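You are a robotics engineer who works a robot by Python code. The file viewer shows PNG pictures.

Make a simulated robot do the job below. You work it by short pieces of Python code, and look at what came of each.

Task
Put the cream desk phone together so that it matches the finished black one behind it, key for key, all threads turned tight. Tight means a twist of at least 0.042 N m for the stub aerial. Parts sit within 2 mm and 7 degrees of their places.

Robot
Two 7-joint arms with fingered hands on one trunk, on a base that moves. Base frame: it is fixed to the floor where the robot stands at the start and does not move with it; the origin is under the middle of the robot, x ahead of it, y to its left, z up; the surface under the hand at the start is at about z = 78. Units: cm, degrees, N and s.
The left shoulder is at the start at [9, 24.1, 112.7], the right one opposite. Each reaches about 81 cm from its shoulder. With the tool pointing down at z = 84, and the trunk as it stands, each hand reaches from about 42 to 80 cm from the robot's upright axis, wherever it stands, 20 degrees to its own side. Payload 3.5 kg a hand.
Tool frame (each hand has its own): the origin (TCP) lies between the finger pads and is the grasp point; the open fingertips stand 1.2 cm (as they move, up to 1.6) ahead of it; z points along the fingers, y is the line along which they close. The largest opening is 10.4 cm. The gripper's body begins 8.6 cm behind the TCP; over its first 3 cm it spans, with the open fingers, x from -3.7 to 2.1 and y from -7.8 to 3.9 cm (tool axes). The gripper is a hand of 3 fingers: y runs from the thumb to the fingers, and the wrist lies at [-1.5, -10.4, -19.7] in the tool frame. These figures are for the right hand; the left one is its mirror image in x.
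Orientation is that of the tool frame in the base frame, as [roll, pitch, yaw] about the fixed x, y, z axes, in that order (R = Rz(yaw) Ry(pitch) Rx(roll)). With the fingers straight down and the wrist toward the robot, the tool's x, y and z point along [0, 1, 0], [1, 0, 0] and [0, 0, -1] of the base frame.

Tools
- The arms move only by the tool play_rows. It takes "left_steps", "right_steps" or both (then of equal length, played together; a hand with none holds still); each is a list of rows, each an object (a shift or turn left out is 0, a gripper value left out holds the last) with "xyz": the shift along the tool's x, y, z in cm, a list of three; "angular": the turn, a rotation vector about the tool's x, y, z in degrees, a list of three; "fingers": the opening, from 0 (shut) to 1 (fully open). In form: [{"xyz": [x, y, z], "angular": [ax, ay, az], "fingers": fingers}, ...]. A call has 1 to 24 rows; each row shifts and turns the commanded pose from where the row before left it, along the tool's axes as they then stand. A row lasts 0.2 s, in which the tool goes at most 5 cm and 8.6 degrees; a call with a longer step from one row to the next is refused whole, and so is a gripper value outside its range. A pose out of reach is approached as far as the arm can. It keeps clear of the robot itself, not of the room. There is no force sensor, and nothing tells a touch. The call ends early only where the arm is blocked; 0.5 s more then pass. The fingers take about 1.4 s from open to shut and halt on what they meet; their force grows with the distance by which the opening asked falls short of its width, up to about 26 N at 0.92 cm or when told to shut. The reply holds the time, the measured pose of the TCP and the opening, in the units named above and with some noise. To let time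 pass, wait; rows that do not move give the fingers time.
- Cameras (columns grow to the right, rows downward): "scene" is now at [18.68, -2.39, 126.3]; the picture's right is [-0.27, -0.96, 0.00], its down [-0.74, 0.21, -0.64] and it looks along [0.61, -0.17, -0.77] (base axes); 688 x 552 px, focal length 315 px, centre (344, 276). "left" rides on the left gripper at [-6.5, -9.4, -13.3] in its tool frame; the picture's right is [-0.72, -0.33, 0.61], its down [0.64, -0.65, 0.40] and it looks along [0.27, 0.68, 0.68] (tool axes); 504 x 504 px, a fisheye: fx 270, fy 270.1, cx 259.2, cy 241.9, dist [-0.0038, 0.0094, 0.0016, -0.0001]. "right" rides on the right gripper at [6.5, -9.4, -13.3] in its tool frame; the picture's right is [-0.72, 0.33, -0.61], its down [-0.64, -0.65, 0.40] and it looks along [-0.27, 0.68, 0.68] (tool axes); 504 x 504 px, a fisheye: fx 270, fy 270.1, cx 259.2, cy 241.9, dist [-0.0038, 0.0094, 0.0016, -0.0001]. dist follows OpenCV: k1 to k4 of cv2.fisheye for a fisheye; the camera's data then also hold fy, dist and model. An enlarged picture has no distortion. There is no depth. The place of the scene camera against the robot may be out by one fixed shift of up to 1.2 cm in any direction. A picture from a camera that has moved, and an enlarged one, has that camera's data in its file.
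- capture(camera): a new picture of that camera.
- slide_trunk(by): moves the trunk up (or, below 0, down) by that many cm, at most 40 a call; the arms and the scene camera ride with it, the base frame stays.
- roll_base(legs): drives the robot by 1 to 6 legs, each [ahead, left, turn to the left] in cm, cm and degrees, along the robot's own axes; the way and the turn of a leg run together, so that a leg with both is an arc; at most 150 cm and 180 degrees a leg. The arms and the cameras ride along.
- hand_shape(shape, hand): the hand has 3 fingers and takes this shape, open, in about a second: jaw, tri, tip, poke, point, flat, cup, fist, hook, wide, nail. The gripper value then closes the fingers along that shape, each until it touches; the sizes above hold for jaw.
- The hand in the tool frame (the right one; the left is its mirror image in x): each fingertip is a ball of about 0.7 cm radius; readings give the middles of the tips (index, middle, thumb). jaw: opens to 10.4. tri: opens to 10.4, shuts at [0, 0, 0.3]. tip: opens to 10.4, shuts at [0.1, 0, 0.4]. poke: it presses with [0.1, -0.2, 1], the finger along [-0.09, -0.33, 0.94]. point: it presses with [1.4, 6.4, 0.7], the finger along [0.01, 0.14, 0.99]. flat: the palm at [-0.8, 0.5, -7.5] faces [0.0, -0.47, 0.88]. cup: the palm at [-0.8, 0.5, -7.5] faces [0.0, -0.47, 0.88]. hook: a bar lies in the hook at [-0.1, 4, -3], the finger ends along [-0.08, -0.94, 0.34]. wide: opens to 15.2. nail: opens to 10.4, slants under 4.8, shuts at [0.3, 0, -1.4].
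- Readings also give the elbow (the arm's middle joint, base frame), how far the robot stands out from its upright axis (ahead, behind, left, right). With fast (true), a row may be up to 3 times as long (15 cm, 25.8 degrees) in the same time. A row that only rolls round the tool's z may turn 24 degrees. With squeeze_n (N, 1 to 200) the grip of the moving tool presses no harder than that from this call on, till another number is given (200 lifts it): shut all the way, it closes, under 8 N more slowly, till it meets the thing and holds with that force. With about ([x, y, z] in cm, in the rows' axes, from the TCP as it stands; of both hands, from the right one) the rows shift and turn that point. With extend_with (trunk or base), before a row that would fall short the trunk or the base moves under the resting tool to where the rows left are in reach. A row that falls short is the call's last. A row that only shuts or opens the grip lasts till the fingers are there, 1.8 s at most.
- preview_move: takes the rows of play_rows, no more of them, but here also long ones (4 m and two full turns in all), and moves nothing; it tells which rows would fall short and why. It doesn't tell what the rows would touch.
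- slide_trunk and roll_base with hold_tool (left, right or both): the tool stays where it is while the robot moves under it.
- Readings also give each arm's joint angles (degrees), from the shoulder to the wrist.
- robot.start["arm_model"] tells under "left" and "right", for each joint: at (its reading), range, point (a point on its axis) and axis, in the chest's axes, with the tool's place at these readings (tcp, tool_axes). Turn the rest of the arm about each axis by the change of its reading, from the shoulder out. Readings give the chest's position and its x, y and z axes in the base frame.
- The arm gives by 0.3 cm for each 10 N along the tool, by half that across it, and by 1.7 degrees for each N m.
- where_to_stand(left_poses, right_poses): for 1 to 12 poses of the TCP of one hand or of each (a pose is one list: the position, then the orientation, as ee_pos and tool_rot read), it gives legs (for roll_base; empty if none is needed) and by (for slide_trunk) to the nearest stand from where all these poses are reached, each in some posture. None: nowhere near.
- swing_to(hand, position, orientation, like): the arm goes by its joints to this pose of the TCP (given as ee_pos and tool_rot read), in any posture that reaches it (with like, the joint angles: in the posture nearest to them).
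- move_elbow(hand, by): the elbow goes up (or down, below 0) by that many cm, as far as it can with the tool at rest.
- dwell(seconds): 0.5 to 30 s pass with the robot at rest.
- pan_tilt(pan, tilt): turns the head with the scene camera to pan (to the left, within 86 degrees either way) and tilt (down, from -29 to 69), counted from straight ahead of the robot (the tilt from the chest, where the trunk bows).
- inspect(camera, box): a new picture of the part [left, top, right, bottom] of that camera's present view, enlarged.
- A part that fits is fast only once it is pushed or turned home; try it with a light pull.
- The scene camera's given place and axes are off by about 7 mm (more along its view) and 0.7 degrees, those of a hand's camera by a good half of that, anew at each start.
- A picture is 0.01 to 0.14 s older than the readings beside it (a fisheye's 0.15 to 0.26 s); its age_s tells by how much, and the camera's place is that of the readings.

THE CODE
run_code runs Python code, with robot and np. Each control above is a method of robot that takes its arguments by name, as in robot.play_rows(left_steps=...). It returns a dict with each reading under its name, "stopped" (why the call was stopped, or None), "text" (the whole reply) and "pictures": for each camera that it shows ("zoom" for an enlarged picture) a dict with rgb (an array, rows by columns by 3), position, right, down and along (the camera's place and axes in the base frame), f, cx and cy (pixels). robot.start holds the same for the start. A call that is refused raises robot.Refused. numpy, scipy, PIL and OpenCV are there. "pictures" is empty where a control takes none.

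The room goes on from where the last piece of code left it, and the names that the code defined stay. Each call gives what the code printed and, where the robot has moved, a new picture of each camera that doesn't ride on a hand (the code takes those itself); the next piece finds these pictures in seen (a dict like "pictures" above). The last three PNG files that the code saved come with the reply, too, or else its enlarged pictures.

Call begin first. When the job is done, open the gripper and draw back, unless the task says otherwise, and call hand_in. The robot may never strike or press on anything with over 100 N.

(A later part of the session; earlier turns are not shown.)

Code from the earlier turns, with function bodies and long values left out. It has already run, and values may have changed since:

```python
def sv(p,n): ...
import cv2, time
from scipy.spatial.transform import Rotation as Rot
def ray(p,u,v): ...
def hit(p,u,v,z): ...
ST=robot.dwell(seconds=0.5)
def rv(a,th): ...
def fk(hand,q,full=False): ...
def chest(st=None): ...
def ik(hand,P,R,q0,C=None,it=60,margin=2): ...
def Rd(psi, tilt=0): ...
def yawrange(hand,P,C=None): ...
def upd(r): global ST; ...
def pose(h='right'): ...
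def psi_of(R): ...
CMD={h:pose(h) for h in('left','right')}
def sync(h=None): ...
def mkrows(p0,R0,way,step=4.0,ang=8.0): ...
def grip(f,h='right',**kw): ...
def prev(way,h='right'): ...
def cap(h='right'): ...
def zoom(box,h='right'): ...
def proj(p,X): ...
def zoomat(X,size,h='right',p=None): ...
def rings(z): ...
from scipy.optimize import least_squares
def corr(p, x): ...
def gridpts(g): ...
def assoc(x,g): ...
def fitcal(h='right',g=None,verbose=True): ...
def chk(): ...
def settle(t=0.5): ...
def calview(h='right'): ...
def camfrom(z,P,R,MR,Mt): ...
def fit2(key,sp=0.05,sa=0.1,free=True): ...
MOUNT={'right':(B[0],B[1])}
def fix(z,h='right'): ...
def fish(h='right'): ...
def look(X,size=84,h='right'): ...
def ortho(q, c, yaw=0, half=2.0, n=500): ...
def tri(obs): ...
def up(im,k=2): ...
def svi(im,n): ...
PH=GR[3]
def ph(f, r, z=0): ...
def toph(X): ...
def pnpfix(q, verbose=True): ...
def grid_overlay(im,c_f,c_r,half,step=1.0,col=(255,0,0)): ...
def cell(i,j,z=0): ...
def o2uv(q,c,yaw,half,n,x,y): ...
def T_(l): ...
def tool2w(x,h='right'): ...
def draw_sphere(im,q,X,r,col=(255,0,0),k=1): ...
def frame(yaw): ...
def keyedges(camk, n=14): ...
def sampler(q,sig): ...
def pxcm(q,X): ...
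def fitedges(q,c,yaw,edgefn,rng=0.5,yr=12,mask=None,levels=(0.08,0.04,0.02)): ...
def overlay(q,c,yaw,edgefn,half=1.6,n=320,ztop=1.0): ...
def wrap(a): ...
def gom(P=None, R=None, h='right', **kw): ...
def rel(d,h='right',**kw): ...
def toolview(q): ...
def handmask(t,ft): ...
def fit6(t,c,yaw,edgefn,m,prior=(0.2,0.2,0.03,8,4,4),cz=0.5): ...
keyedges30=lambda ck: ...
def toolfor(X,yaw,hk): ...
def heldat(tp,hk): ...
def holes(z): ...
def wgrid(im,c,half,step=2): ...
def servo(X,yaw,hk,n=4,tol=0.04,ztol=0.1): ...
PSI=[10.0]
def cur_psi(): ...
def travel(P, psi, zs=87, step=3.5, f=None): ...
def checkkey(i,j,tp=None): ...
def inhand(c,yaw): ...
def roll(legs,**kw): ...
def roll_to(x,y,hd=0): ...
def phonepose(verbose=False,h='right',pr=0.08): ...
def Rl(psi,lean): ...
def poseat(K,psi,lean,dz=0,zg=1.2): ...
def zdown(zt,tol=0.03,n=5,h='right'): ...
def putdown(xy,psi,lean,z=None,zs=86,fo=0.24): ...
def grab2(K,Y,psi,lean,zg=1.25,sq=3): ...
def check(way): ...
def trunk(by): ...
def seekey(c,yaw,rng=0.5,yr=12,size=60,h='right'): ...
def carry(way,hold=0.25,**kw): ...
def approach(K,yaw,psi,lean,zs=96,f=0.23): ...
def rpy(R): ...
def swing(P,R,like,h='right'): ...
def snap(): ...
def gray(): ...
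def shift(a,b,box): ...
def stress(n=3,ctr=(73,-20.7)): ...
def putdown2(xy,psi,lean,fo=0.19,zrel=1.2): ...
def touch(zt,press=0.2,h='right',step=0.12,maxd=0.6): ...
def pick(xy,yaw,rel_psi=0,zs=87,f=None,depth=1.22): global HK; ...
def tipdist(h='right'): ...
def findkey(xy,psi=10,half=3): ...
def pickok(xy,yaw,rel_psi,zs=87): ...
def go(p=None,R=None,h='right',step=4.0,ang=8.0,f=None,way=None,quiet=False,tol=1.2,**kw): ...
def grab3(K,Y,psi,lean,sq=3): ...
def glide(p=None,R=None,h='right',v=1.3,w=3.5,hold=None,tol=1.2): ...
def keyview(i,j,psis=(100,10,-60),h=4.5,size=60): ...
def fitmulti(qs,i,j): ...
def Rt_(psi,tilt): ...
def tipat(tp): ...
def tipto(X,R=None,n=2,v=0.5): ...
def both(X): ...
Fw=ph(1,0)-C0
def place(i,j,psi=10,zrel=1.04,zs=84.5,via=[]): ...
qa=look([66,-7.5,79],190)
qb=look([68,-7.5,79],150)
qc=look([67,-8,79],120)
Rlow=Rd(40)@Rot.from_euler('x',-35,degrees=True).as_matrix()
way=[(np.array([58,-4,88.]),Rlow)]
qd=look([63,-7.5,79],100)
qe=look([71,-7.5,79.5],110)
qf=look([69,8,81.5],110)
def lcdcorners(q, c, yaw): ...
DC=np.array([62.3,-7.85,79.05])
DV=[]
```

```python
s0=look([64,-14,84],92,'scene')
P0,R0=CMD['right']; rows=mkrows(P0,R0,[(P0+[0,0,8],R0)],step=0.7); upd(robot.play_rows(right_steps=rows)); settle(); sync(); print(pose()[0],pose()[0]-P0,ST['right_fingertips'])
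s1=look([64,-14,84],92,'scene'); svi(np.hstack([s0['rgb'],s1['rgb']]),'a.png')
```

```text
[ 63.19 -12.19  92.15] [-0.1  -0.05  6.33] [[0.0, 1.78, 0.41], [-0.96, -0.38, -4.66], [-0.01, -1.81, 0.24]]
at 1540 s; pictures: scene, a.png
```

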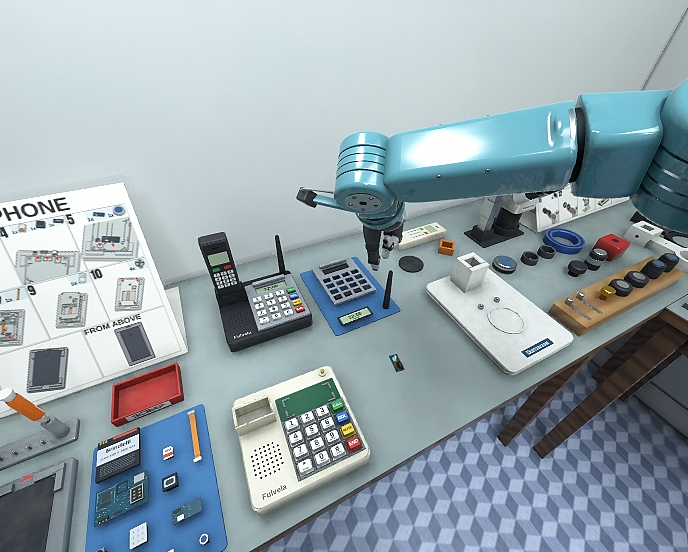

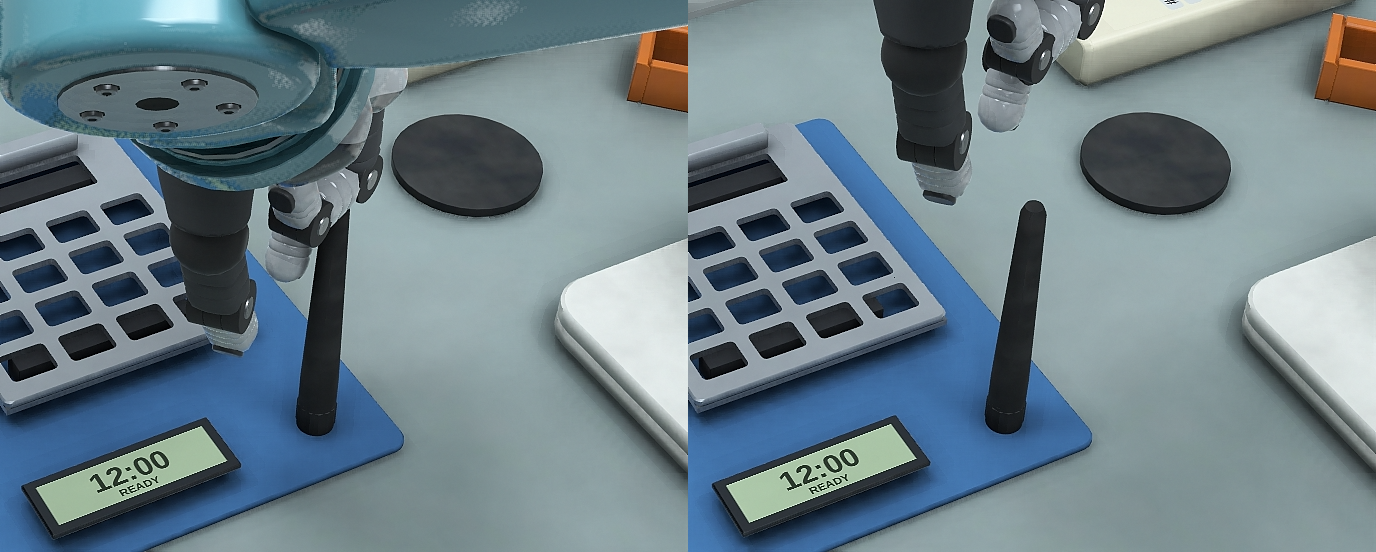

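```python
HS=np.array([(0,1.8,0.4,0.8),(0.2,2.6,-0.7,0.8),(0.4,3.0,-2,0.8),(0.6,3.3,-3.2,0.9),(0.8,3.3,-5,1.0),(1,3.2,-7,1.3),(-1.9,3.1,-3.3,0.95),(-1.8,3.1,-5,1.0),(-1.5,1.4,-3.2,0.85),(-1.1,-0.1,-3.4,0.85),(-1.5,3,-7,1.3),
 (0,-1.9,0.3,0.85),(-0.2,-3,-1.5,0.9),(-0.6,-3.6,-4,1.1),(-1,-4,-6.5,1.7),(-0.7,0,-9.5,3),(-0.8,-3.5,-11,3.2),(-1,-6,-14,4),(6.8,-10,-14,2.2),(3.5,-8,-14.5,1.2),(-1.5,-10.4,-19.7,5.3)])
OBS=dict(aerial=((64.1,-15.0),88.0,0.65),baerial=((75.7,4.95),91.3,0.65),bhandset=((70.3,16.3),94.0,3.2),post=((66.3,-33.3),84.5,3.3),column=((82.2,-47.9),97,2.0),scope=((82,-56),93,7))
GUARD=dict(on=True,skip=set())
def clearance(P,R,h='right'):
    S=HS[:,:3]*([1,1,1] if h=='right' else [-1,1,1]); X=P+S@R.T; best=(99,None)
    for n,(xy,zt,r_) in OBS.items():
        if n in GUARD['skip']: continue
        d=np.linalg.norm(X-np.c_[np.tile(xy,(len(X),1)),np.minimum(X[:,2],zt)],axis=1)-HS[:,3]-r_
        if d.min()<best[0]: best=(d.min(),(n,int(d.argmin())))
    d=86.0-X[:,:2]@[0.977,0.213]-HS[:,3]
    if d.min()<best[0]: best=(d.min(),('wall',int(d.argmin())))
    return best
_go=go
def go(p=None,R=None,h='right',way=None,**kw):
    p0,R0=CMD[h]
    if way is None: way=[(p0 if p is None else p, R0 if R is None else R)]
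    if GUARD['on']:
        for row in mkrows(p0,R0,way,0.8,4):
            p0=p0+R0@np.array(row['xyz']); R0=R0@Rot.from_rotvec(np.radians(row['angular'])).as_matrix(); c_=clearance(p0,R0,h)
            if c_[0]<0.5: raise RuntimeError('too close %s at %s'%(c_,p0))
    return _go(h=h,way=way,**kw)
PSI[0]=-45; DV=DV[:1]
for psi,P in [(-45,[60,-6.5,91]),(75,[61,-3,89]),(30,[65,-7,86])]:
    travel(np.array(P,float),psi,zs=91.5); settle(); DV.append(look(DC,135))
cs=[lcdcorners(q,DC,13.7) for q in DV]; print([c_[1] for c_ in cs])
svi(np.vstack([np.hstack([ortho(q,DC,13.7,4.5,500)[130:370] for q in DV[k:k+2]]) for k in (0,2)]),'a.png')
ok=[c_ for c_ in cs if c_[1]>0.97*max(x[1] for x in cs)]
LC=[tri([c_[0][k] for c_ in ok]) for k in range(4)]
for x in LC: print(x)
```

```text
[10.87945, 10.96285, 10.83975, 11.015]
(array([62.44, -4.57, 79.18]), [0.068, 0.069, 0.082, 0.075])
(array([60.75, -4.96, 79.17]), [0.073, 0.066, 0.076, 0.079])
(array([ 63.86, -10.69,  79.15]), [0.093, 0.079, 0.077, 0.056])
(array([ 62.16, -11.08,  79.15]), [0.096, 0.078, 0.07, 0.06])
at 1549 s; pictures: scene, a.png
```

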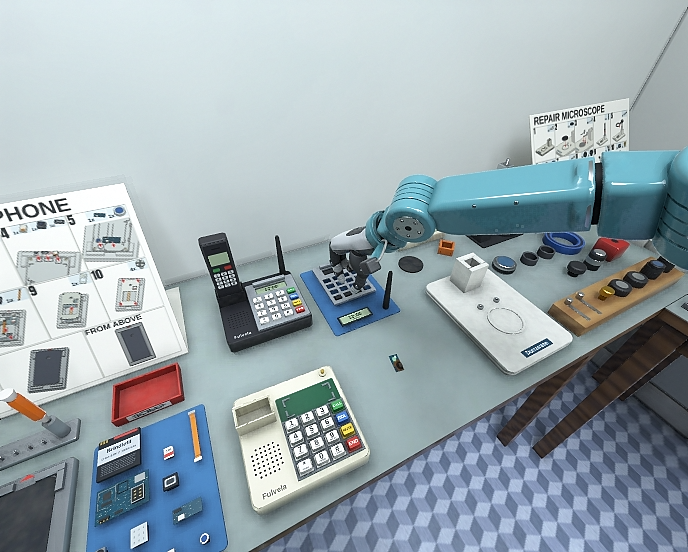

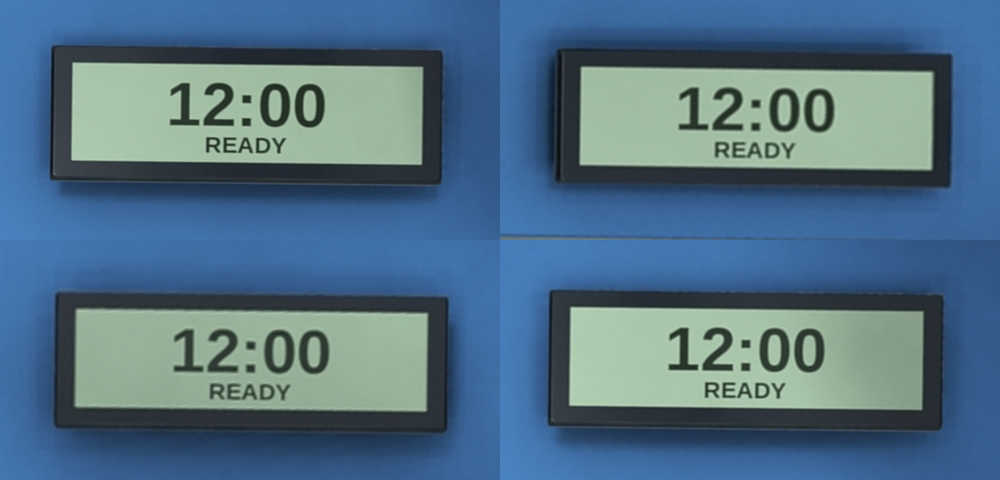

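```python
DC=np.array([62.30,-7.825,79.16]); DY=13.05
travel(DC+[0,0,3],DY,zs=88,f=0.34); settle()
q=look(DC,150); svi(ortho(q,DC,DY,4.5,500),'b.png')
gom(np.r_[DC[:2],80.2]+Rd(DY)@[-0.03,0.08,0],Rd(DY),step=0.8); settle()
zc,e0=touch(79.4); print(zc,e0)
rel([0,0,zc-e0-CMD['right'][0][2]+0.02]); settle()
qa=look(tool2w([0,0,0.4]),170)
grip(0,squeeze_n=3); settle(1); print(ST['right_fingertips'])
rel([0,0,0.2],step=0.1); settle(1); print(ST['right_fingertips'])
glide(CMD['right'][0]+[0,0,0.6],v=0.4); settle(1); print(ST['right_finger_gap'],ST['right_fingertips'])
qb=look(tool2w([0,0,0.4]),170); svi(np.hstack([qa['rgb'],qb['rgb']]),'a.png')
sv(look(DC,92,'scene'),'c.png')
```

```text
touch 0.05/-0.01 0.08/0.14 0.11/0.29
79.495 0.17499999999997584
gap 1.77 [[-0.09, 2.08, 0.56], [-0.96, -0.38, -4.66], [0.04, -1.86, 0.33]]
[[0.06, 1.64, 0.47], [-0.87, -0.27, -5.17], [0.04, -1.86, 0.33]]
[[0.06, 1.64, 0.47], [-0.82, -0.39, -5.33], [0.04, -1.86, 0.33]]
1.41 [[0.0, 1.48, 0.45], [-0.82, -0.39, -5.33], [0.04, -1.86, 0.33]]
at 1568 s; pictures: scene, b.png, a.png, c.png
```

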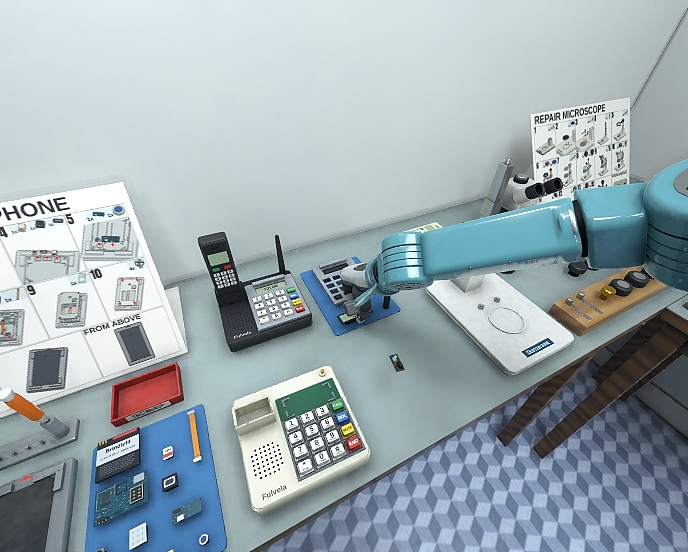

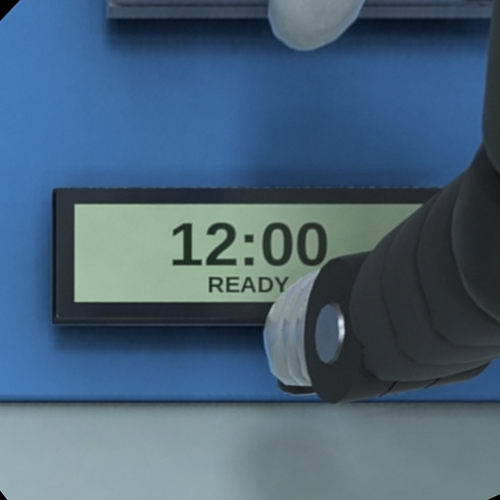

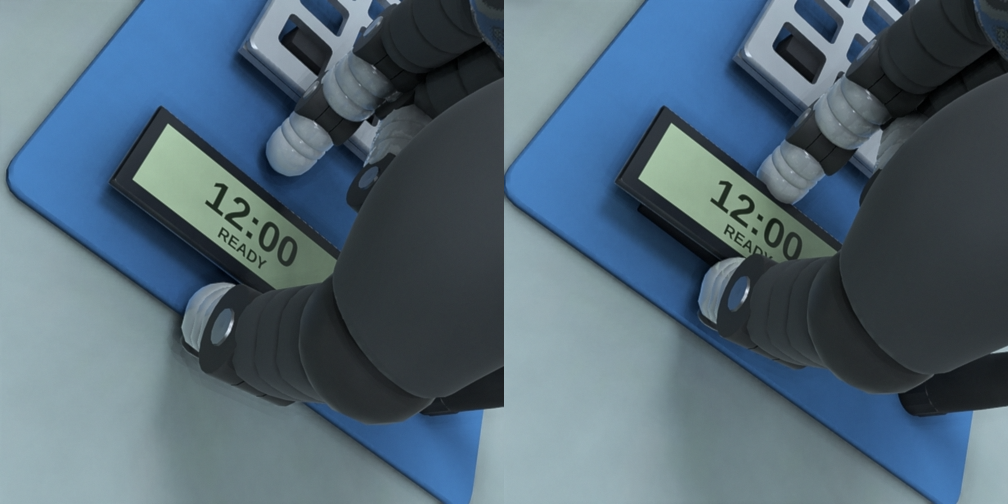

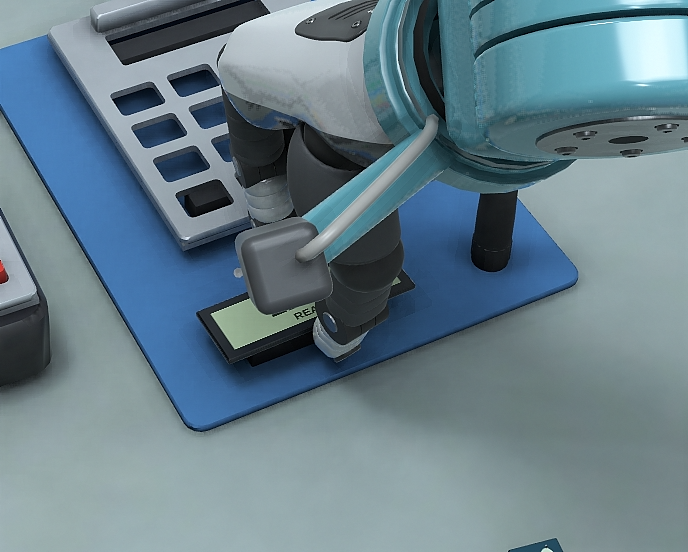

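```python
def dispinhand(ztop=-0.29):
    t=toolview(look(tool2w([0.8,0,0.4]),150)); im=ortho(t,[0,0,ztop],0,4.5,900)
    i_=im.astype(int); m=((i_[...,1]-i_[...,2]>15)&(i_[...,1]>120)&(i_[...,1]>=i_[...,0]))
    xs=np.arange(170,300); top=np.array([np.nonzero(m[300:600,x])[0].min()+300 for x in xs]); bot=np.array([np.nonzero(m[300:600,x])[0].max()+300 for x in xs])
    left=np.median([np.nonzero(m[y,60:300])[0].min()+60 for y in range(int(top.mean())+25,int(bot.mean())-25)])
    pt=np.polyfit(xs,top,1); pb=np.polyfit(xs,bot,1); sl=(pt[0]+pb[0])/2
    cx=left+314; cy=(top.mean()+bot.mean())/2+sl*(cx-xs.mean())
    print('display: width',(bot-top).mean()/100,'slopes',pt[0],pb[0])
    return dict(c=np.array([-(cy-449.5)/100,-(cx-449.5)/100,ztop-0.28]),yaw=-np.degrees(np.arctan(sl))),im[250:650]
HK,im=dispinhand(); print(HK)
sync(); P0,R0=CMD['right']
Pt,Rt=toolfor(ph(6.6,0,0.75),PH,HK)
carry([(np.r_[P0[:2],81.5],R0),(np.array([56,-1,81.8]),Rt),(np.array([55,0,83.8]),Rt),(np.r_[Pt[:2],83.8],Rt)],v=1.5,hold=0.8); settle()
HK2,im2=dispinhand(); print(HK2); svi(np.vstack([im,im2]),'a.png')
```

```text
display: width 1.677923076923077 slopes -0.02382935722186617 -0.027661172486310583
{'c': array([-0.2 ,  0.2 , -0.57]), 'yaw': np.float64(1.4747692412989895)}
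   [62.55 -7.97 81.53] 1.41 [0.0, 1.48, 0.45] [0.04, -1.86, 0.33]
   [56.11 -0.96 81.72] 1.41 [0.0, 1.48, 0.45] [0.04, -1.86, 0.33]
   [55.03 -0.05 83.76] 1.41 [0.0, 1.48, 0.45] [0.04, -1.86, 0.33]
   [47.36  3.82 83.82] 1.41 [0.0, 1.48, 0.45] [0.04, -1.86, 0.33]
Traceback (most recent call last):
  File "code110", line 14, in <module>
    HK2,im2=dispinhand(); print(HK2); svi(np.vstack([im,im2]),'a.png')
            ~~~~~~~~~~^^
  File "code110", line 5, in dispinhand
    left=np.median([np.nonzero(m[y,60:300])[0].min()+60 for y in range(int(top.mean())+25,int(bot.mean())-25)])
                    ~~~~~~~~~~~~~~~~~~~~~~~~~~~~~~^^
ValueError: zero-size array to reduction operation minimum which has no identity
at 1576 s; pictures: scene, 2532_zoom.png, 2539_zoom.png
```

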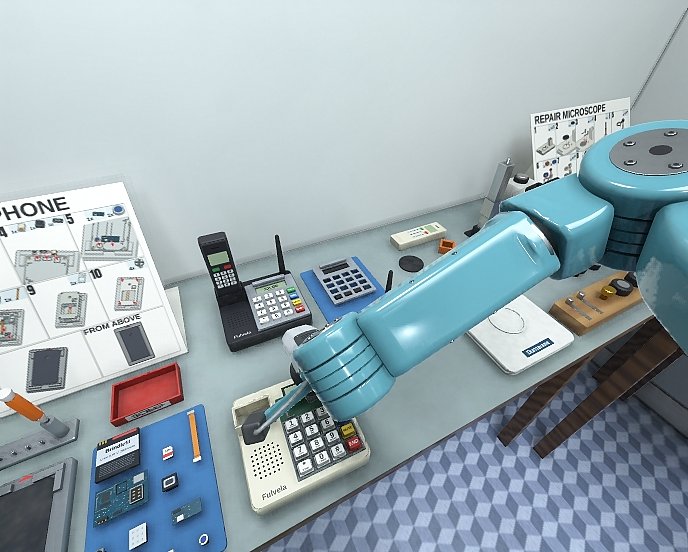

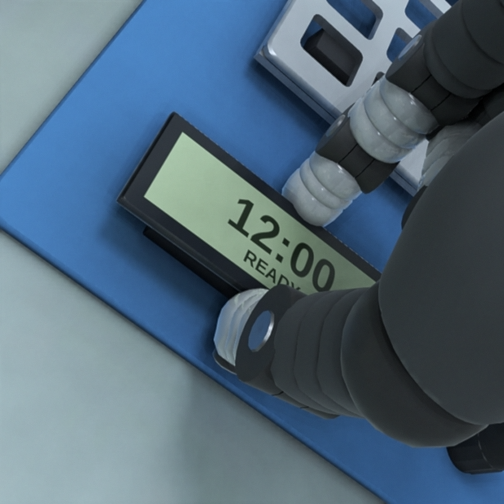

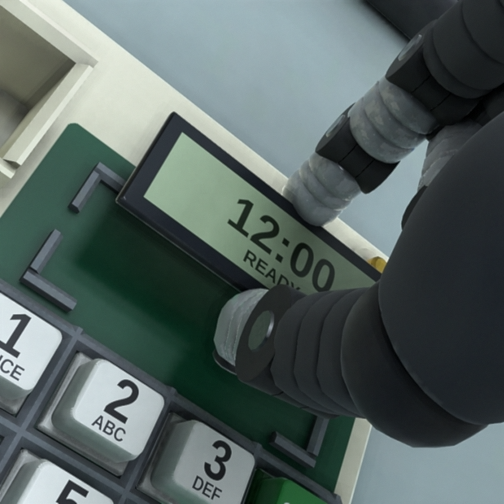

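```python
X=ph(6.55,0,1.3); Pt,Rt=toolfor(X,PH,HK); tp=phonepose(True); Pc,Rc=CMD['right']; glide(Pc+Pt-tp[0],Rt@tp[1].T@Rc,v=0.5)
tp,e=servo(X,PH,HK); rel([0,0,-0.58+e[2]],step=0.15); settle(); tp=phonepose(); print(toph(heldat(tp,HK)[0]))
a=look(tool2w([0.5,0,0.4]),150)['rgb']
grip(0.27); settle(); b=look(tool2w([0.5,0,0.4]),150)['rgb']
svi(np.hstack([a,b]),'a.png')
```

```text
pnp [45] [ 0.   -0.02 -0.05  0.    0.03  0.03]
servo 3 err [-0.03  0.07  0.03] [-0.18 -0.26 -0.22]
[6.56 0.07 0.72]
gap 2.88 [[-0.04, 2.12, 0.36], [-0.89, -0.36, -4.81], [-0.05, -2.23, 0.32]]
at 1585 s; pictures: scene, a.png
```

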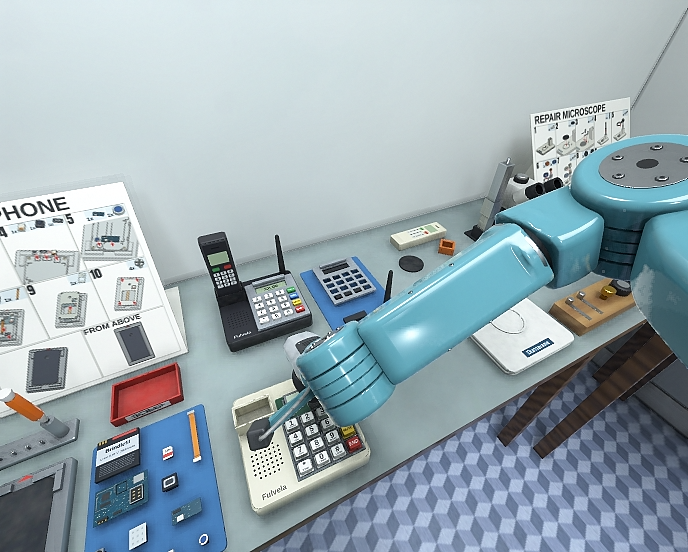

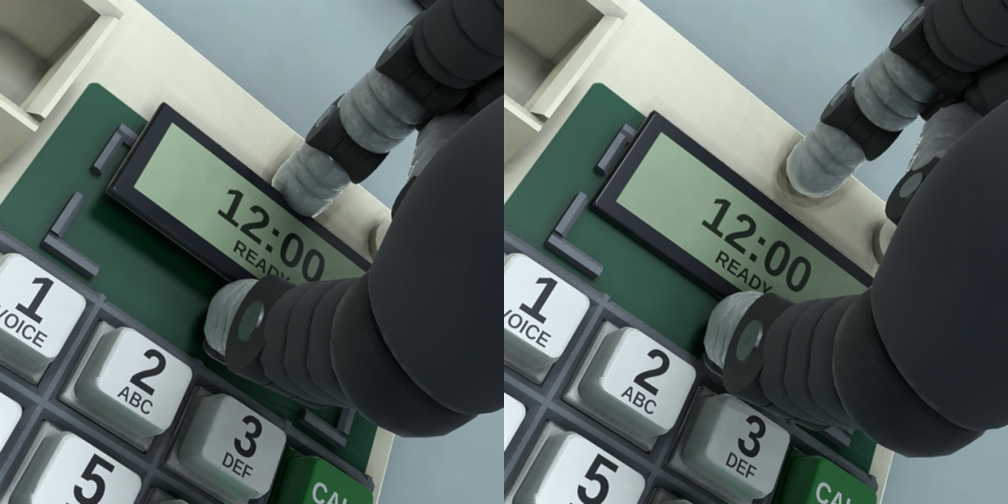

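```python
rel([0,0,2],step=0.4)
def dispview():
    qs=[]
    for psi,X in [(10,ph(9,4,7)),(100,ph(8,-3,8))]:
        travel(X,psi,zs=88); settle(); tp=phonepose(); qs.append(camfrom(look(ph(6,0,0.3),140),*tp,*MOUNT['right']))
    return qs
def lcd2(q,c):
    im=ortho(q,c,PH,4.5,900).astype(int); m=((im[...,1]-im[...,2]>12)&(im[...,0]>110)&(im[...,1]>im[...,0]+8)).astype(np.uint8)
    m=cv2.morphologyEx(m,cv2.MORPH_OPEN,np.ones((3,3),np.uint8))
    cs,_=cv2.findContours(m,cv2.RETR_EXTERNAL,cv2.CHAIN_APPROX_NONE); cc=max(cs,key=cv2.contourArea).reshape(-1,2)
    ks=[(cc@[1,1]).argmin(),(cc@[1,-1]).argmin(),(cc@[-1,1]).argmin(),(cc@[1,1]).argmax()]
    return [o2uv(q,c,PH,4.5,900,*cc[k]) for k in ks]
def dispreport(qs):
    cs=[lcd2(q,ph(6,0,0.4)) for q in qs]; P=np.array([toph(tri([c_[k] for c_ in cs])[0]) for k in range(4)]); print('BL FL BR FR\n',P,'centre',P.mean(0))
    svi(np.vstack([grid_overlay(ortho(q,ph(6,0,0.3),PH,4.5,720),6,0,4.5)[170:560] for q in qs]),'a.png')
qs=dispview(); dispreport(qs)
```

```text
BL FL BR FR
 [[ 7.27 -3.1   0.55]
 [ 5.62 -3.11  0.27]
 [ 7.33  3.08  0.54]
 [ 5.66  3.09  0.3 ]] centre [ 6.47 -0.01  0.42]
at 1591 s; pictures: scene, a.png
```

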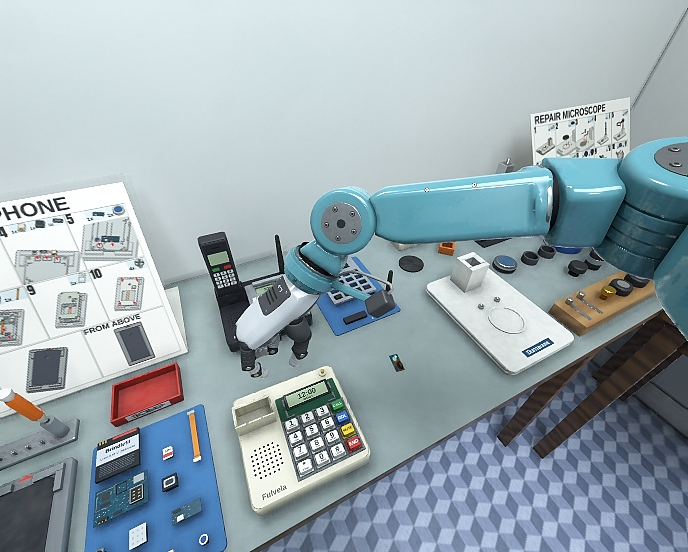

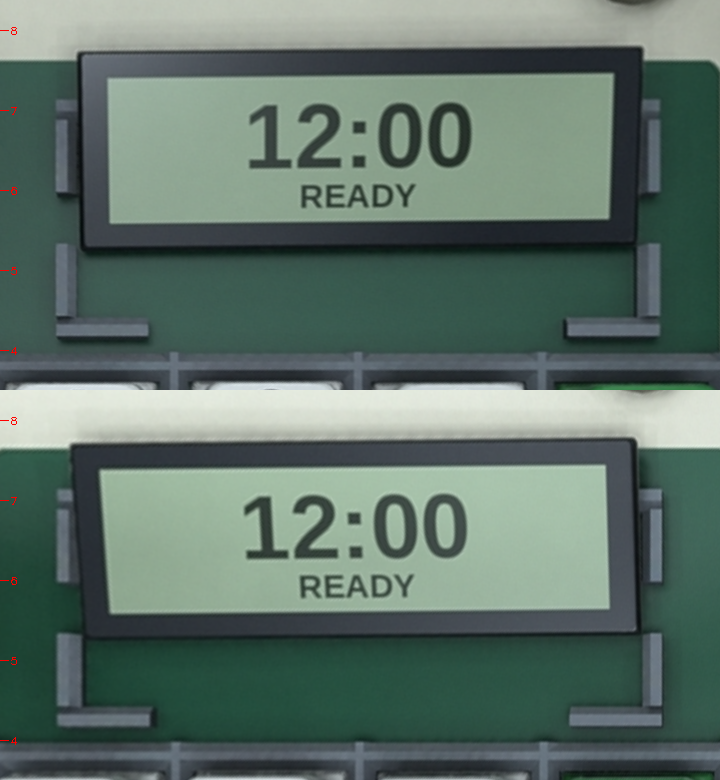

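```python
travel(ph(8,2,10),10,zs=91)
upd(robot.hand_shape(shape='jaw',hand='right')); settle(1.5)
upd(robot.hand_shape(shape='poke',hand='right')); settle(1.5); print(ST['right_fingertips'])
CT=np.array(ST['right_fingertips'][0])*0.5+np.array([0.17,-0.06,0.29])*0.5
assert abs(CT[1])<0.3
R=Rt_(10,-20); X=ph(7.65+0.72+0.35,0,0.85)
go(way=[(X-R@CT+[0,0,4],R),(X-R@CT+[0,0,1],R)],step=1.5); tipto(X+[0,0,0.5],n=1); tipto(X,v=0.2)
ims=[]
for k in range(3):
    rel(-Fw*0.33,step=0.08); settle(); print(toph(tipat(phonepose())),ST['right_fingertips'][0]); ims.append(cv2.resize(look(ph(6,-1.5,0.3),120)['rgb'],(400,400),interpolation=cv2.INTER_AREA))
svi(np.hstack(ims),'a.png')
```

```text
[[0.16, 0.18, 0.34], [-0.89, -0.43, -4.66], [0.6, -0.33, -4.04]]
right at [48.92  4.24 83.  ] psi 9.8 err [-0.11  0.05 -0.16] [ 0.03 -0.2  -0.2 ] gap 0.0
tip [8.74 0.05 1.32]
tip [ 8.69 -0.08  0.83]
[8.4  0.02 0.83] [0.16, 0.18, 0.34]
[8.18 0.02 0.74] [0.16, 0.18, 0.34]
[ 7.76 -0.06  0.84] [0.16, 0.18, 0.34]
at 1611 s; pictures: scene, a.png
```

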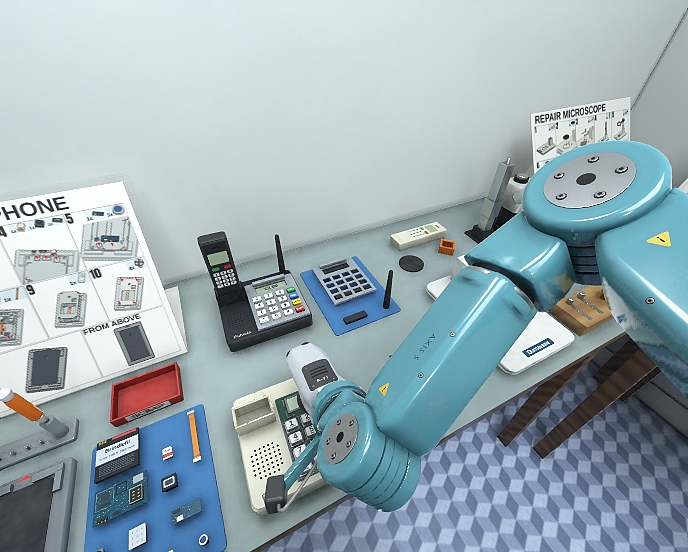

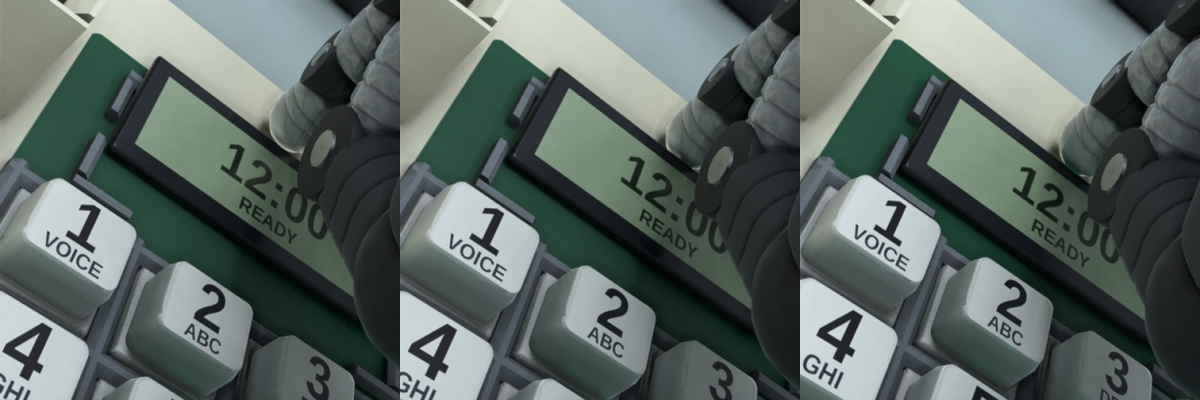

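```python
ims=[]
for k in range(3):
    rel(-Fw*0.15,step=0.06); settle(); print(toph(tipat(phonepose())),ST['right_fingertips'][0]); ims.append(cv2.resize(look(ph(6,-1.5,0.3),120)['rgb'],(400,400),interpolation=cv2.INTER_AREA))
svi(np.hstack(ims),'b.png')
rel(Fw*0.3+[0,0,0.3],step=0.2); rel([0,0,4],step=1); go(None,Rd(10),quiet=True); PSI[0]=10
qs=dispview(); dispreport(qs)
```

```text
[ 7.62 -0.01  0.83] [0.16, 0.18, 0.34]
[7.44 0.03 0.84] [0.16, 0.18, 0.34]
[ 7.36 -0.01  0.83] [0.16, 0.18, 0.34]
BL FL BR FR
 [[ 6.46 -3.09  0.26]
 [ 4.65 -2.76  1.05]
 [ 6.45  3.07  0.32]
 [ 4.79  3.08  0.24]] centre [5.59 0.08 0.47]
at 1624 s; pictures: scene, b.png, a.png
```

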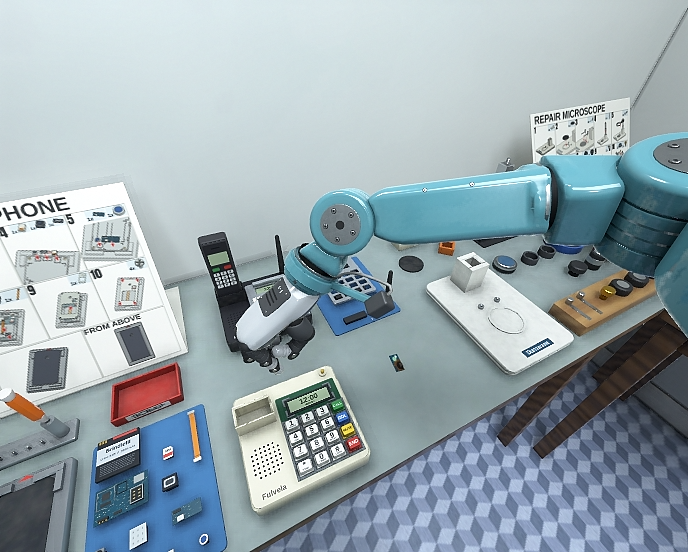

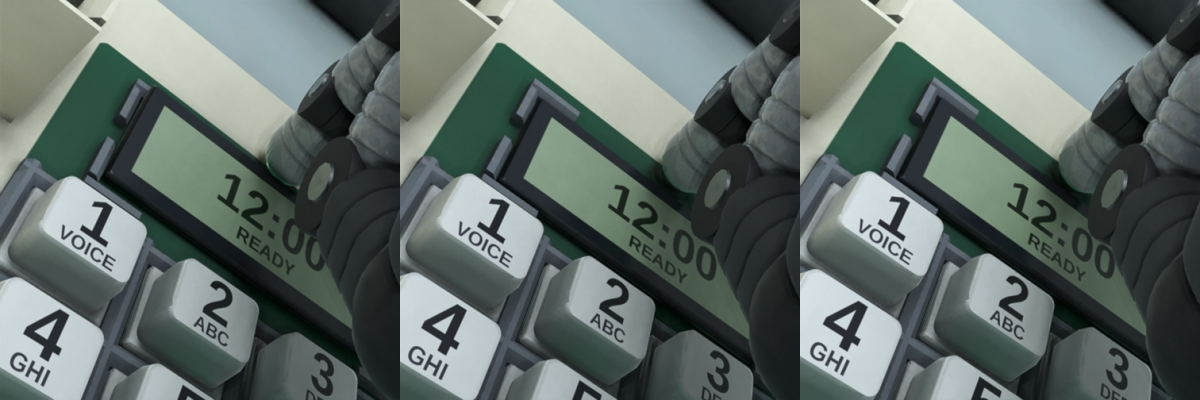

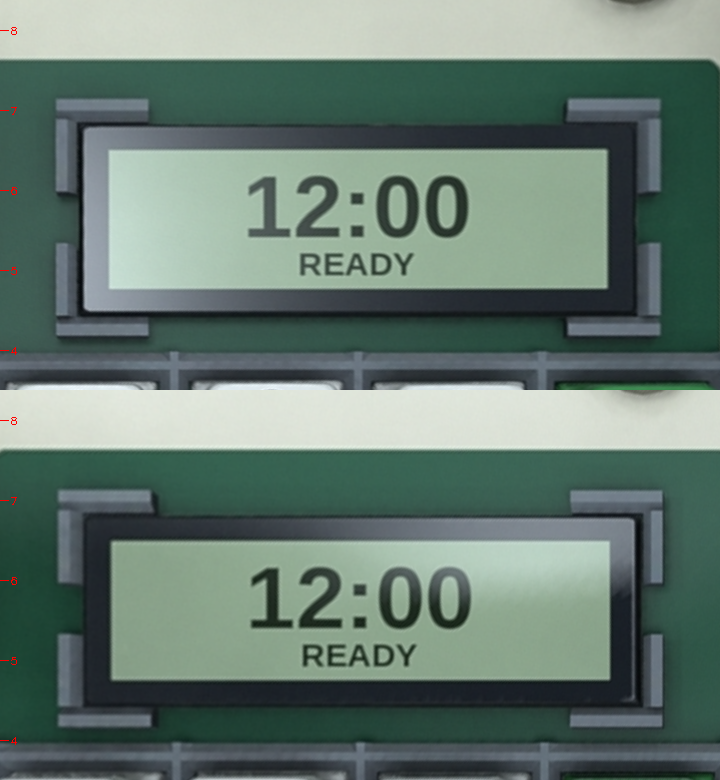

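```python
travel(ph(5.65,0,7),10,zs=89)
R=Rt_(10,-20); X=ph(5.65,0,1.6); go(way=[(X-R@CT+[0,0,3],R),(X-R@CT,R)],step=1.5); tipto(X,n=1)
rel([0,0,-1.05],step=0.15); settle(); print(toph(tipat(phonepose())),ST['right_fingertips'][0]); rel([0,0,1],step=0.3); rel([0,0,8])
go(None,Rd(10),quiet=True); upd(robot.hand_shape(shape='tip',hand='right')); settle(2); grip(0.3); print(ST['right_fingertips'])
PCN=np.array([72.3,-8.1,79.2]); PV=[]
for psi,P in [(10,[76,-11.5,92.5]),(-40,[72,-14,93]),(70,[72,-3,91])]:
    travel(np.array(P,float),psi,zs=93); settle(); PV.append(look(PCN,190))
svi(np.hstack([grid_overlay(ortho(q,PCN,13,7,560),0,0,7) for q in PV[:2]]),'a.png'); svi(grid_overlay(ortho(PV[2],PCN,13,7,840),0,0,7),'b.png')
for q in PV: print(q['position'])
```

```text
right at [46.1   3.77 82.84] psi 9.9 err [ 0.09  0.14 -0.07] [ 0.06  0.21 -0.1 ] gap 0.0
tip [5.59 0.07 1.58]
[5.6  0.06 0.82] [0.16, 0.18, 0.34]
gap 3.19 [[-0.03, 2.17, 0.46], [-0.89, -0.43, -4.66], [-0.03, -2.27, 0.29]]
[[-0.03, 2.17, 0.46], [-0.89, -0.43, -4.66], [-0.03, -2.27, 0.29]]
Traceback (most recent call last):
  File "code115", line 7, in <module>
    travel(np.array(P,float),psi,zs=93); settle(); PV.append(look(PCN,190))
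    ~~~~~~^^^^^^^^^^^^^^^^^^^^^^^^^^^^^
  File "code31", line 41, in travel
    ok=go(way=way,step=step,f=f,quiet=True); PSI[0]=psi
  File "code108", line 22, in go
    return _go(h=h,way=way,**kw)
  File "code89", line 14, in go
    sync(h); raise RuntimeError('move fell short at %s err %s %s'%(pm,e,ea))
             ^^^^^^^^^^^^^^^^^^^^^^^^^^^^^^^^^^^^^^^^^^^^^^^^^^^^^^^^^^^^^^^
RuntimeError: move fell short at [72.02 -3.48 93.05] err [ 0.02 -0.48  2.05] [ 0.21  0.24 -5.3 ]
at 1649 s; pictures: scene, 2661_zoom.png, 2670_zoom.png, 2673_zoom.png
```

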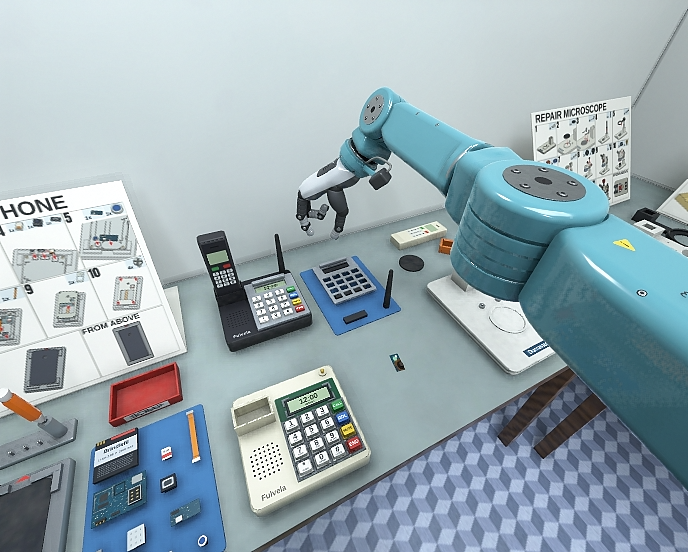

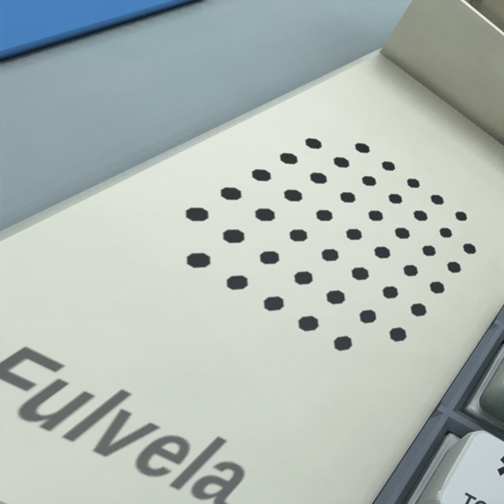

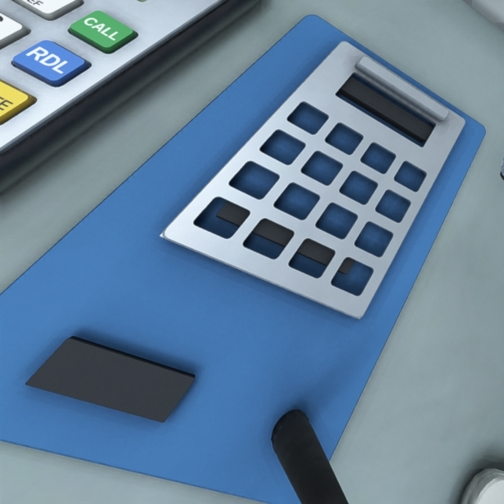

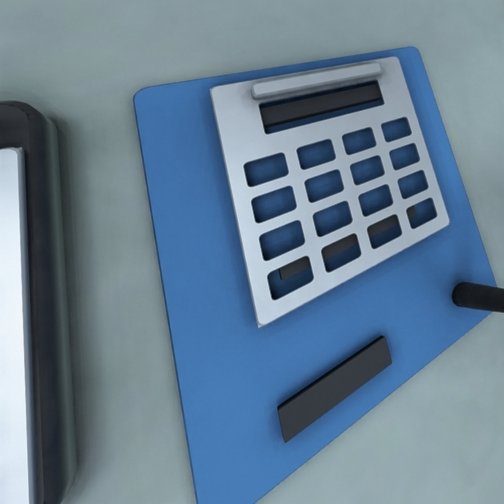

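```python
settle(); sync(); PSI[0]=65; PV.append(look(PCN,150))
svi(np.hstack([grid_overlay(ortho(q,PCN,13,7,560),0,0,7) for q in PV[:2]]),'a.png'); svi(grid_overlay(ortho(PV[2],PCN,13,7,840),0,0,7),'b.png')
for q in PV: print(q['position'])
```

```text
[ 66.2   -6.73 105.62]
[ 69.23  -3.13 106.08]
[ 62.4   -8.86 106.18]
at 1650 s; pictures: scene, a.png, b.png
```

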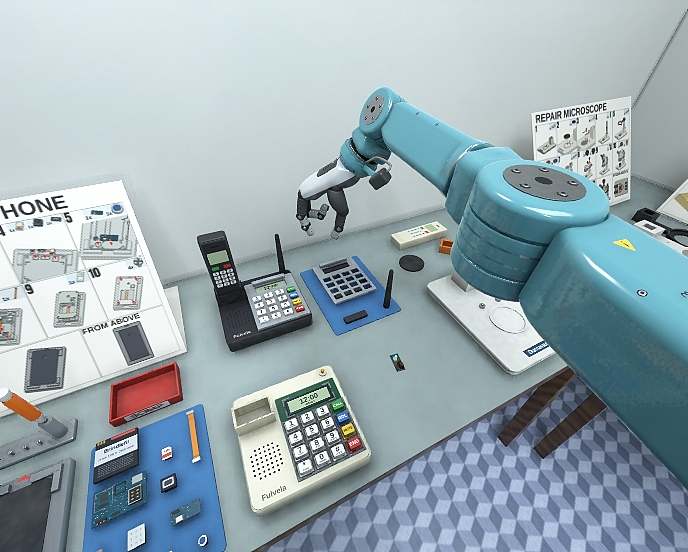

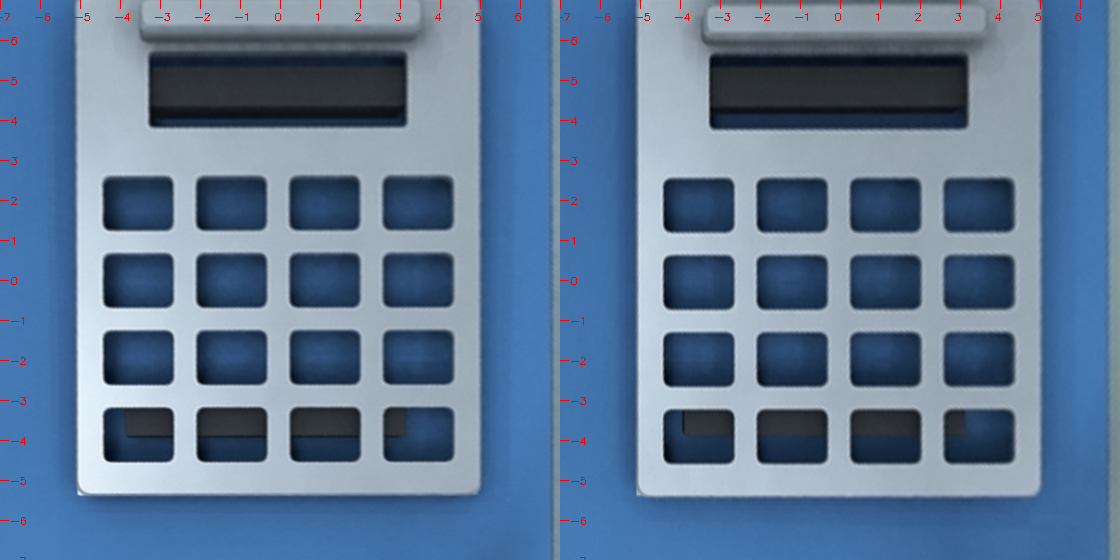

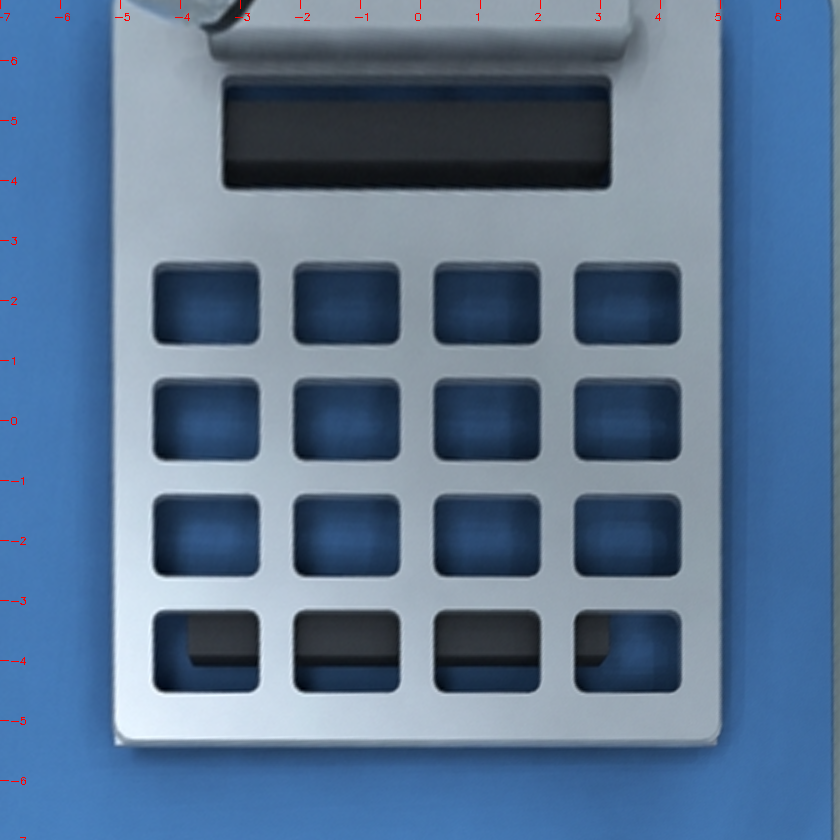

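```python
travel(np.array([56,-6,97.]),60,zs=97)
roll_to(7,-6,ST['robot x, y, heading'][2]); roll([[0,0,20]]); PSI[0]=80; print(cur_psi(),pose()[0])
upd(robot.pan_tilt(pan=-12,tilt=46))
upd(robot.hand_shape(shape='wide',hand='right')); settle(2); print(ST['right_fingertips'],ST['right_finger_gap'])
for f in (0.78,0.66,0.74): grip(f,squeeze_n=6)
prev([(np.array([71,-8,93.]),Rd(103)),(np.array([71,-8,79.5]),Rd(103)),(np.array([71,-8,86.]),Rd(103)),(ph(2,0,5),Rd(100.5)),(ph(2,0,1),Rd(100.5))])
```

```text
base [6.97, -5.95, -0.7] stands out [58.5, 24.0, 58.8, 50.1] trunk [-20.9, 54.5]
base [7.03, -6.12, 19.5] stands out [58.5, 24.0, 58.8, 50.1] trunk [-20.9, 54.6]
80.40069812673863 [62.54  0.24 96.87]
[[0.59, 8.16, -1.43], [-1.12, 8.26, -1.3], [0.0, -8.3, -1.45]] 15.19
gap 11.75 [[0.64, 6.69, -0.09], [-1.11, 6.62, 0.0], [0.03, -6.77, -0.21]]
gap 9.59 [[0.62, 5.61, 0.33], [-1.08, 5.75, 0.4], [-0.03, -5.79, 0.18]]
gap 11.09 [[0.63, 5.86, 0.32], [-1.13, 6.28, 0.05], [0.04, -6.38, -0.08]]
every row is in reach
right fingertips at the last pose, as now bent (base frame): [[41.0, 8.9, 81.9], [42.6, 9.6, 82.1], [43.8, -3.1, 82.2]]
at 1665 s; pictures: scene
```

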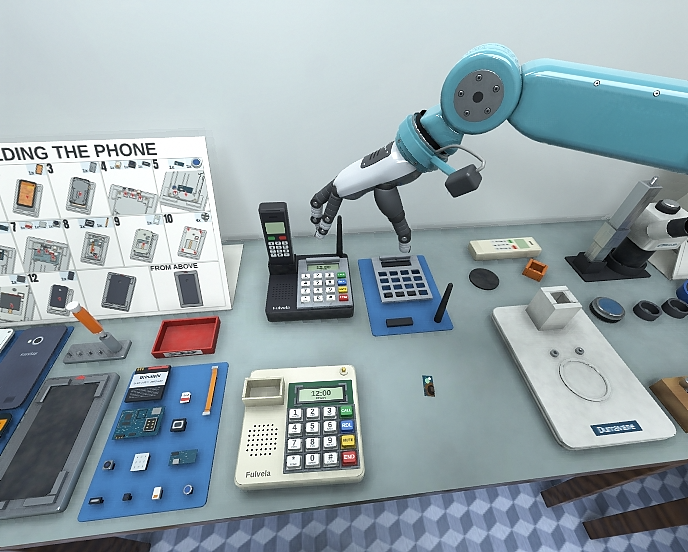

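```python
def plateholes(q,c,yaw,show=None):
    # match the 16 holes in a top view at height c[2]; c = centre of the hole grid. gives image points of the hole centres
    n=900; half=6.0; k=n/(2*half); im=ortho(q,c,yaw,half,n); g=cv2.GaussianBlur(im[...,0].astype(np.float32),(0,0),1.2)
    gy,gx=np.gradient(g); out=[]
    for i in range(4):
        for j in range(4):
            x0=(n-1)/2+(j-1.5)*2.31*k; y0=(n-1)/2-(1.5-i)*1.907*k; es=[]
            for ax,s,d in [(0,-1,0.88),(0,1,0.88),(1,-1,0.67),(1,1,0.67)]:
                w=int(0.27*k); L=int((0.35 if ax==0 else 0.55)*k)
                if ax==0: xc=int(x0+s*d*k); pr=s*gx[int(y0)-L:int(y0)+L,xc-w:xc+w]; pr=np.median(pr,0); base=xc-w
                else: yc=int(y0+s*d*k); pr=s*gy[yc-w:yc+w,int(x0)-L:int(x0)+L]; pr=np.median(pr,1); base=yc-w
                m=pr.max(); idx=np.nonzero(pr>0.55*m)[0]
                if m<3 or len(idx)==0: es.append(None); continue
                p=idx.max() if s>0 else idx.min()
                while 0<p<len(pr)-1 and pr[p-s]>pr[p]: p-=s
                lo,hi=max(p-2,0),min(p+3,len(pr)); ww=np.clip(pr[lo:hi],0,None); es.append(base+(np.arange(lo,hi)*ww).sum()/ww.sum())
            if None in es: continue
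            wd,ht=(es[1]-es[0])/k,(es[3]-es[2])/k
            if abs(wd-1.76)<0.1 and abs(ht-1.34)<0.1: out.append((i,j,*o2uv(q,c,yaw,half,n,(es[0]+es[1])/2,(es[2]+es[3])/2)[1:],wd,ht))
    return np.array(out),im
def platefit(qs,c,yaw,tilt=True):
    c=np.array(c,float); v=np.zeros(6)
    for it in range(2):
        H=[plateholes(q,c+v[:3],yaw+v[3]) for q in qs]
        def res(v):
            F=Rot.from_rotvec(np.radians([v[4],v[5],0])).as_matrix()@frame(yaw+v[3]); o=[]
            for q,(h_,_) in zip(qs,H):
                if len(h_): o.append((proj(q,c+v[:3]+np.c_[(1.5-h_[:,0])*1.907,(h_[:,1]-1.5)*2.31,0*h_[:,0]]@F.T)-h_[:,2:4]).ravel()/0.3)
            return np.concatenate(o+[v[4:]/(3 if tilt else 0.01)])
        s=least_squares(res,v,loss='soft_l1'); v=s.x
    print('holes',[len(h_) for h_,_ in H],'size',np.round(np.vstack([h_ for h_,_ in H if len(h_)])[:,4:].mean(0),3),'rms',round(np.sqrt(np.mean(s.fun**2))*0.3,2),'centre',c+v[:3],'yaw %.2f'%(yaw+v[3]),'tilt',v[4:])
    return c+v[:3],yaw+v[3],v[4:],H[0][1]
PG=PCN+frame(13)@[-0.95,-0.03,0.35]
for q in PV: platefit([q],PG,13)
PG,PY,_,_=platefit(PV,PG,13,False)
G0=PG+frame(PY)@[1.9,0,0]
travel(G0+[0,0,5],PY+90,zs=94,f=0.76); settle()
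q=look(PG+frame(PY)@[1,0,0],190); PG2,PY2,_,im=platefit([q],PG,PY,False); sv(q,'a.png')
svi(grid_overlay(ortho(q,PG+frame(PY)@[2,0,0],PY,7.5,750),2,0,7.5),'b.png')
```

```text
holes [16] size [1.75 1.35] rms 0.05 centre [71.29 -8.26 79.48] yaw 13.11 tilt [ 0.11 -0.14]
holes [16] size [1.76 1.35] rms 0.03 centre [71.28 -8.25 79.48] yaw 13.07 tilt [-0.01 -0.06]
holes [16] size [1.76 1.36] rms 0.04 centre [71.24 -8.28 79.55] yaw 13.02 tilt [ 0.07 -0.03]
holes [16, 16, 16] size [1.76 1.36] rms 0.24 centre [71.28 -8.27 79.45] yaw 13.04 tilt [ 0. -0.]
holes [16] size [1.76 1.36] rms 0.05 centre [71.21 -8.26 79.55] yaw 12.90 tilt [-0. -0.]
at 1667 s; pictures: scene, a.png, b.png
```

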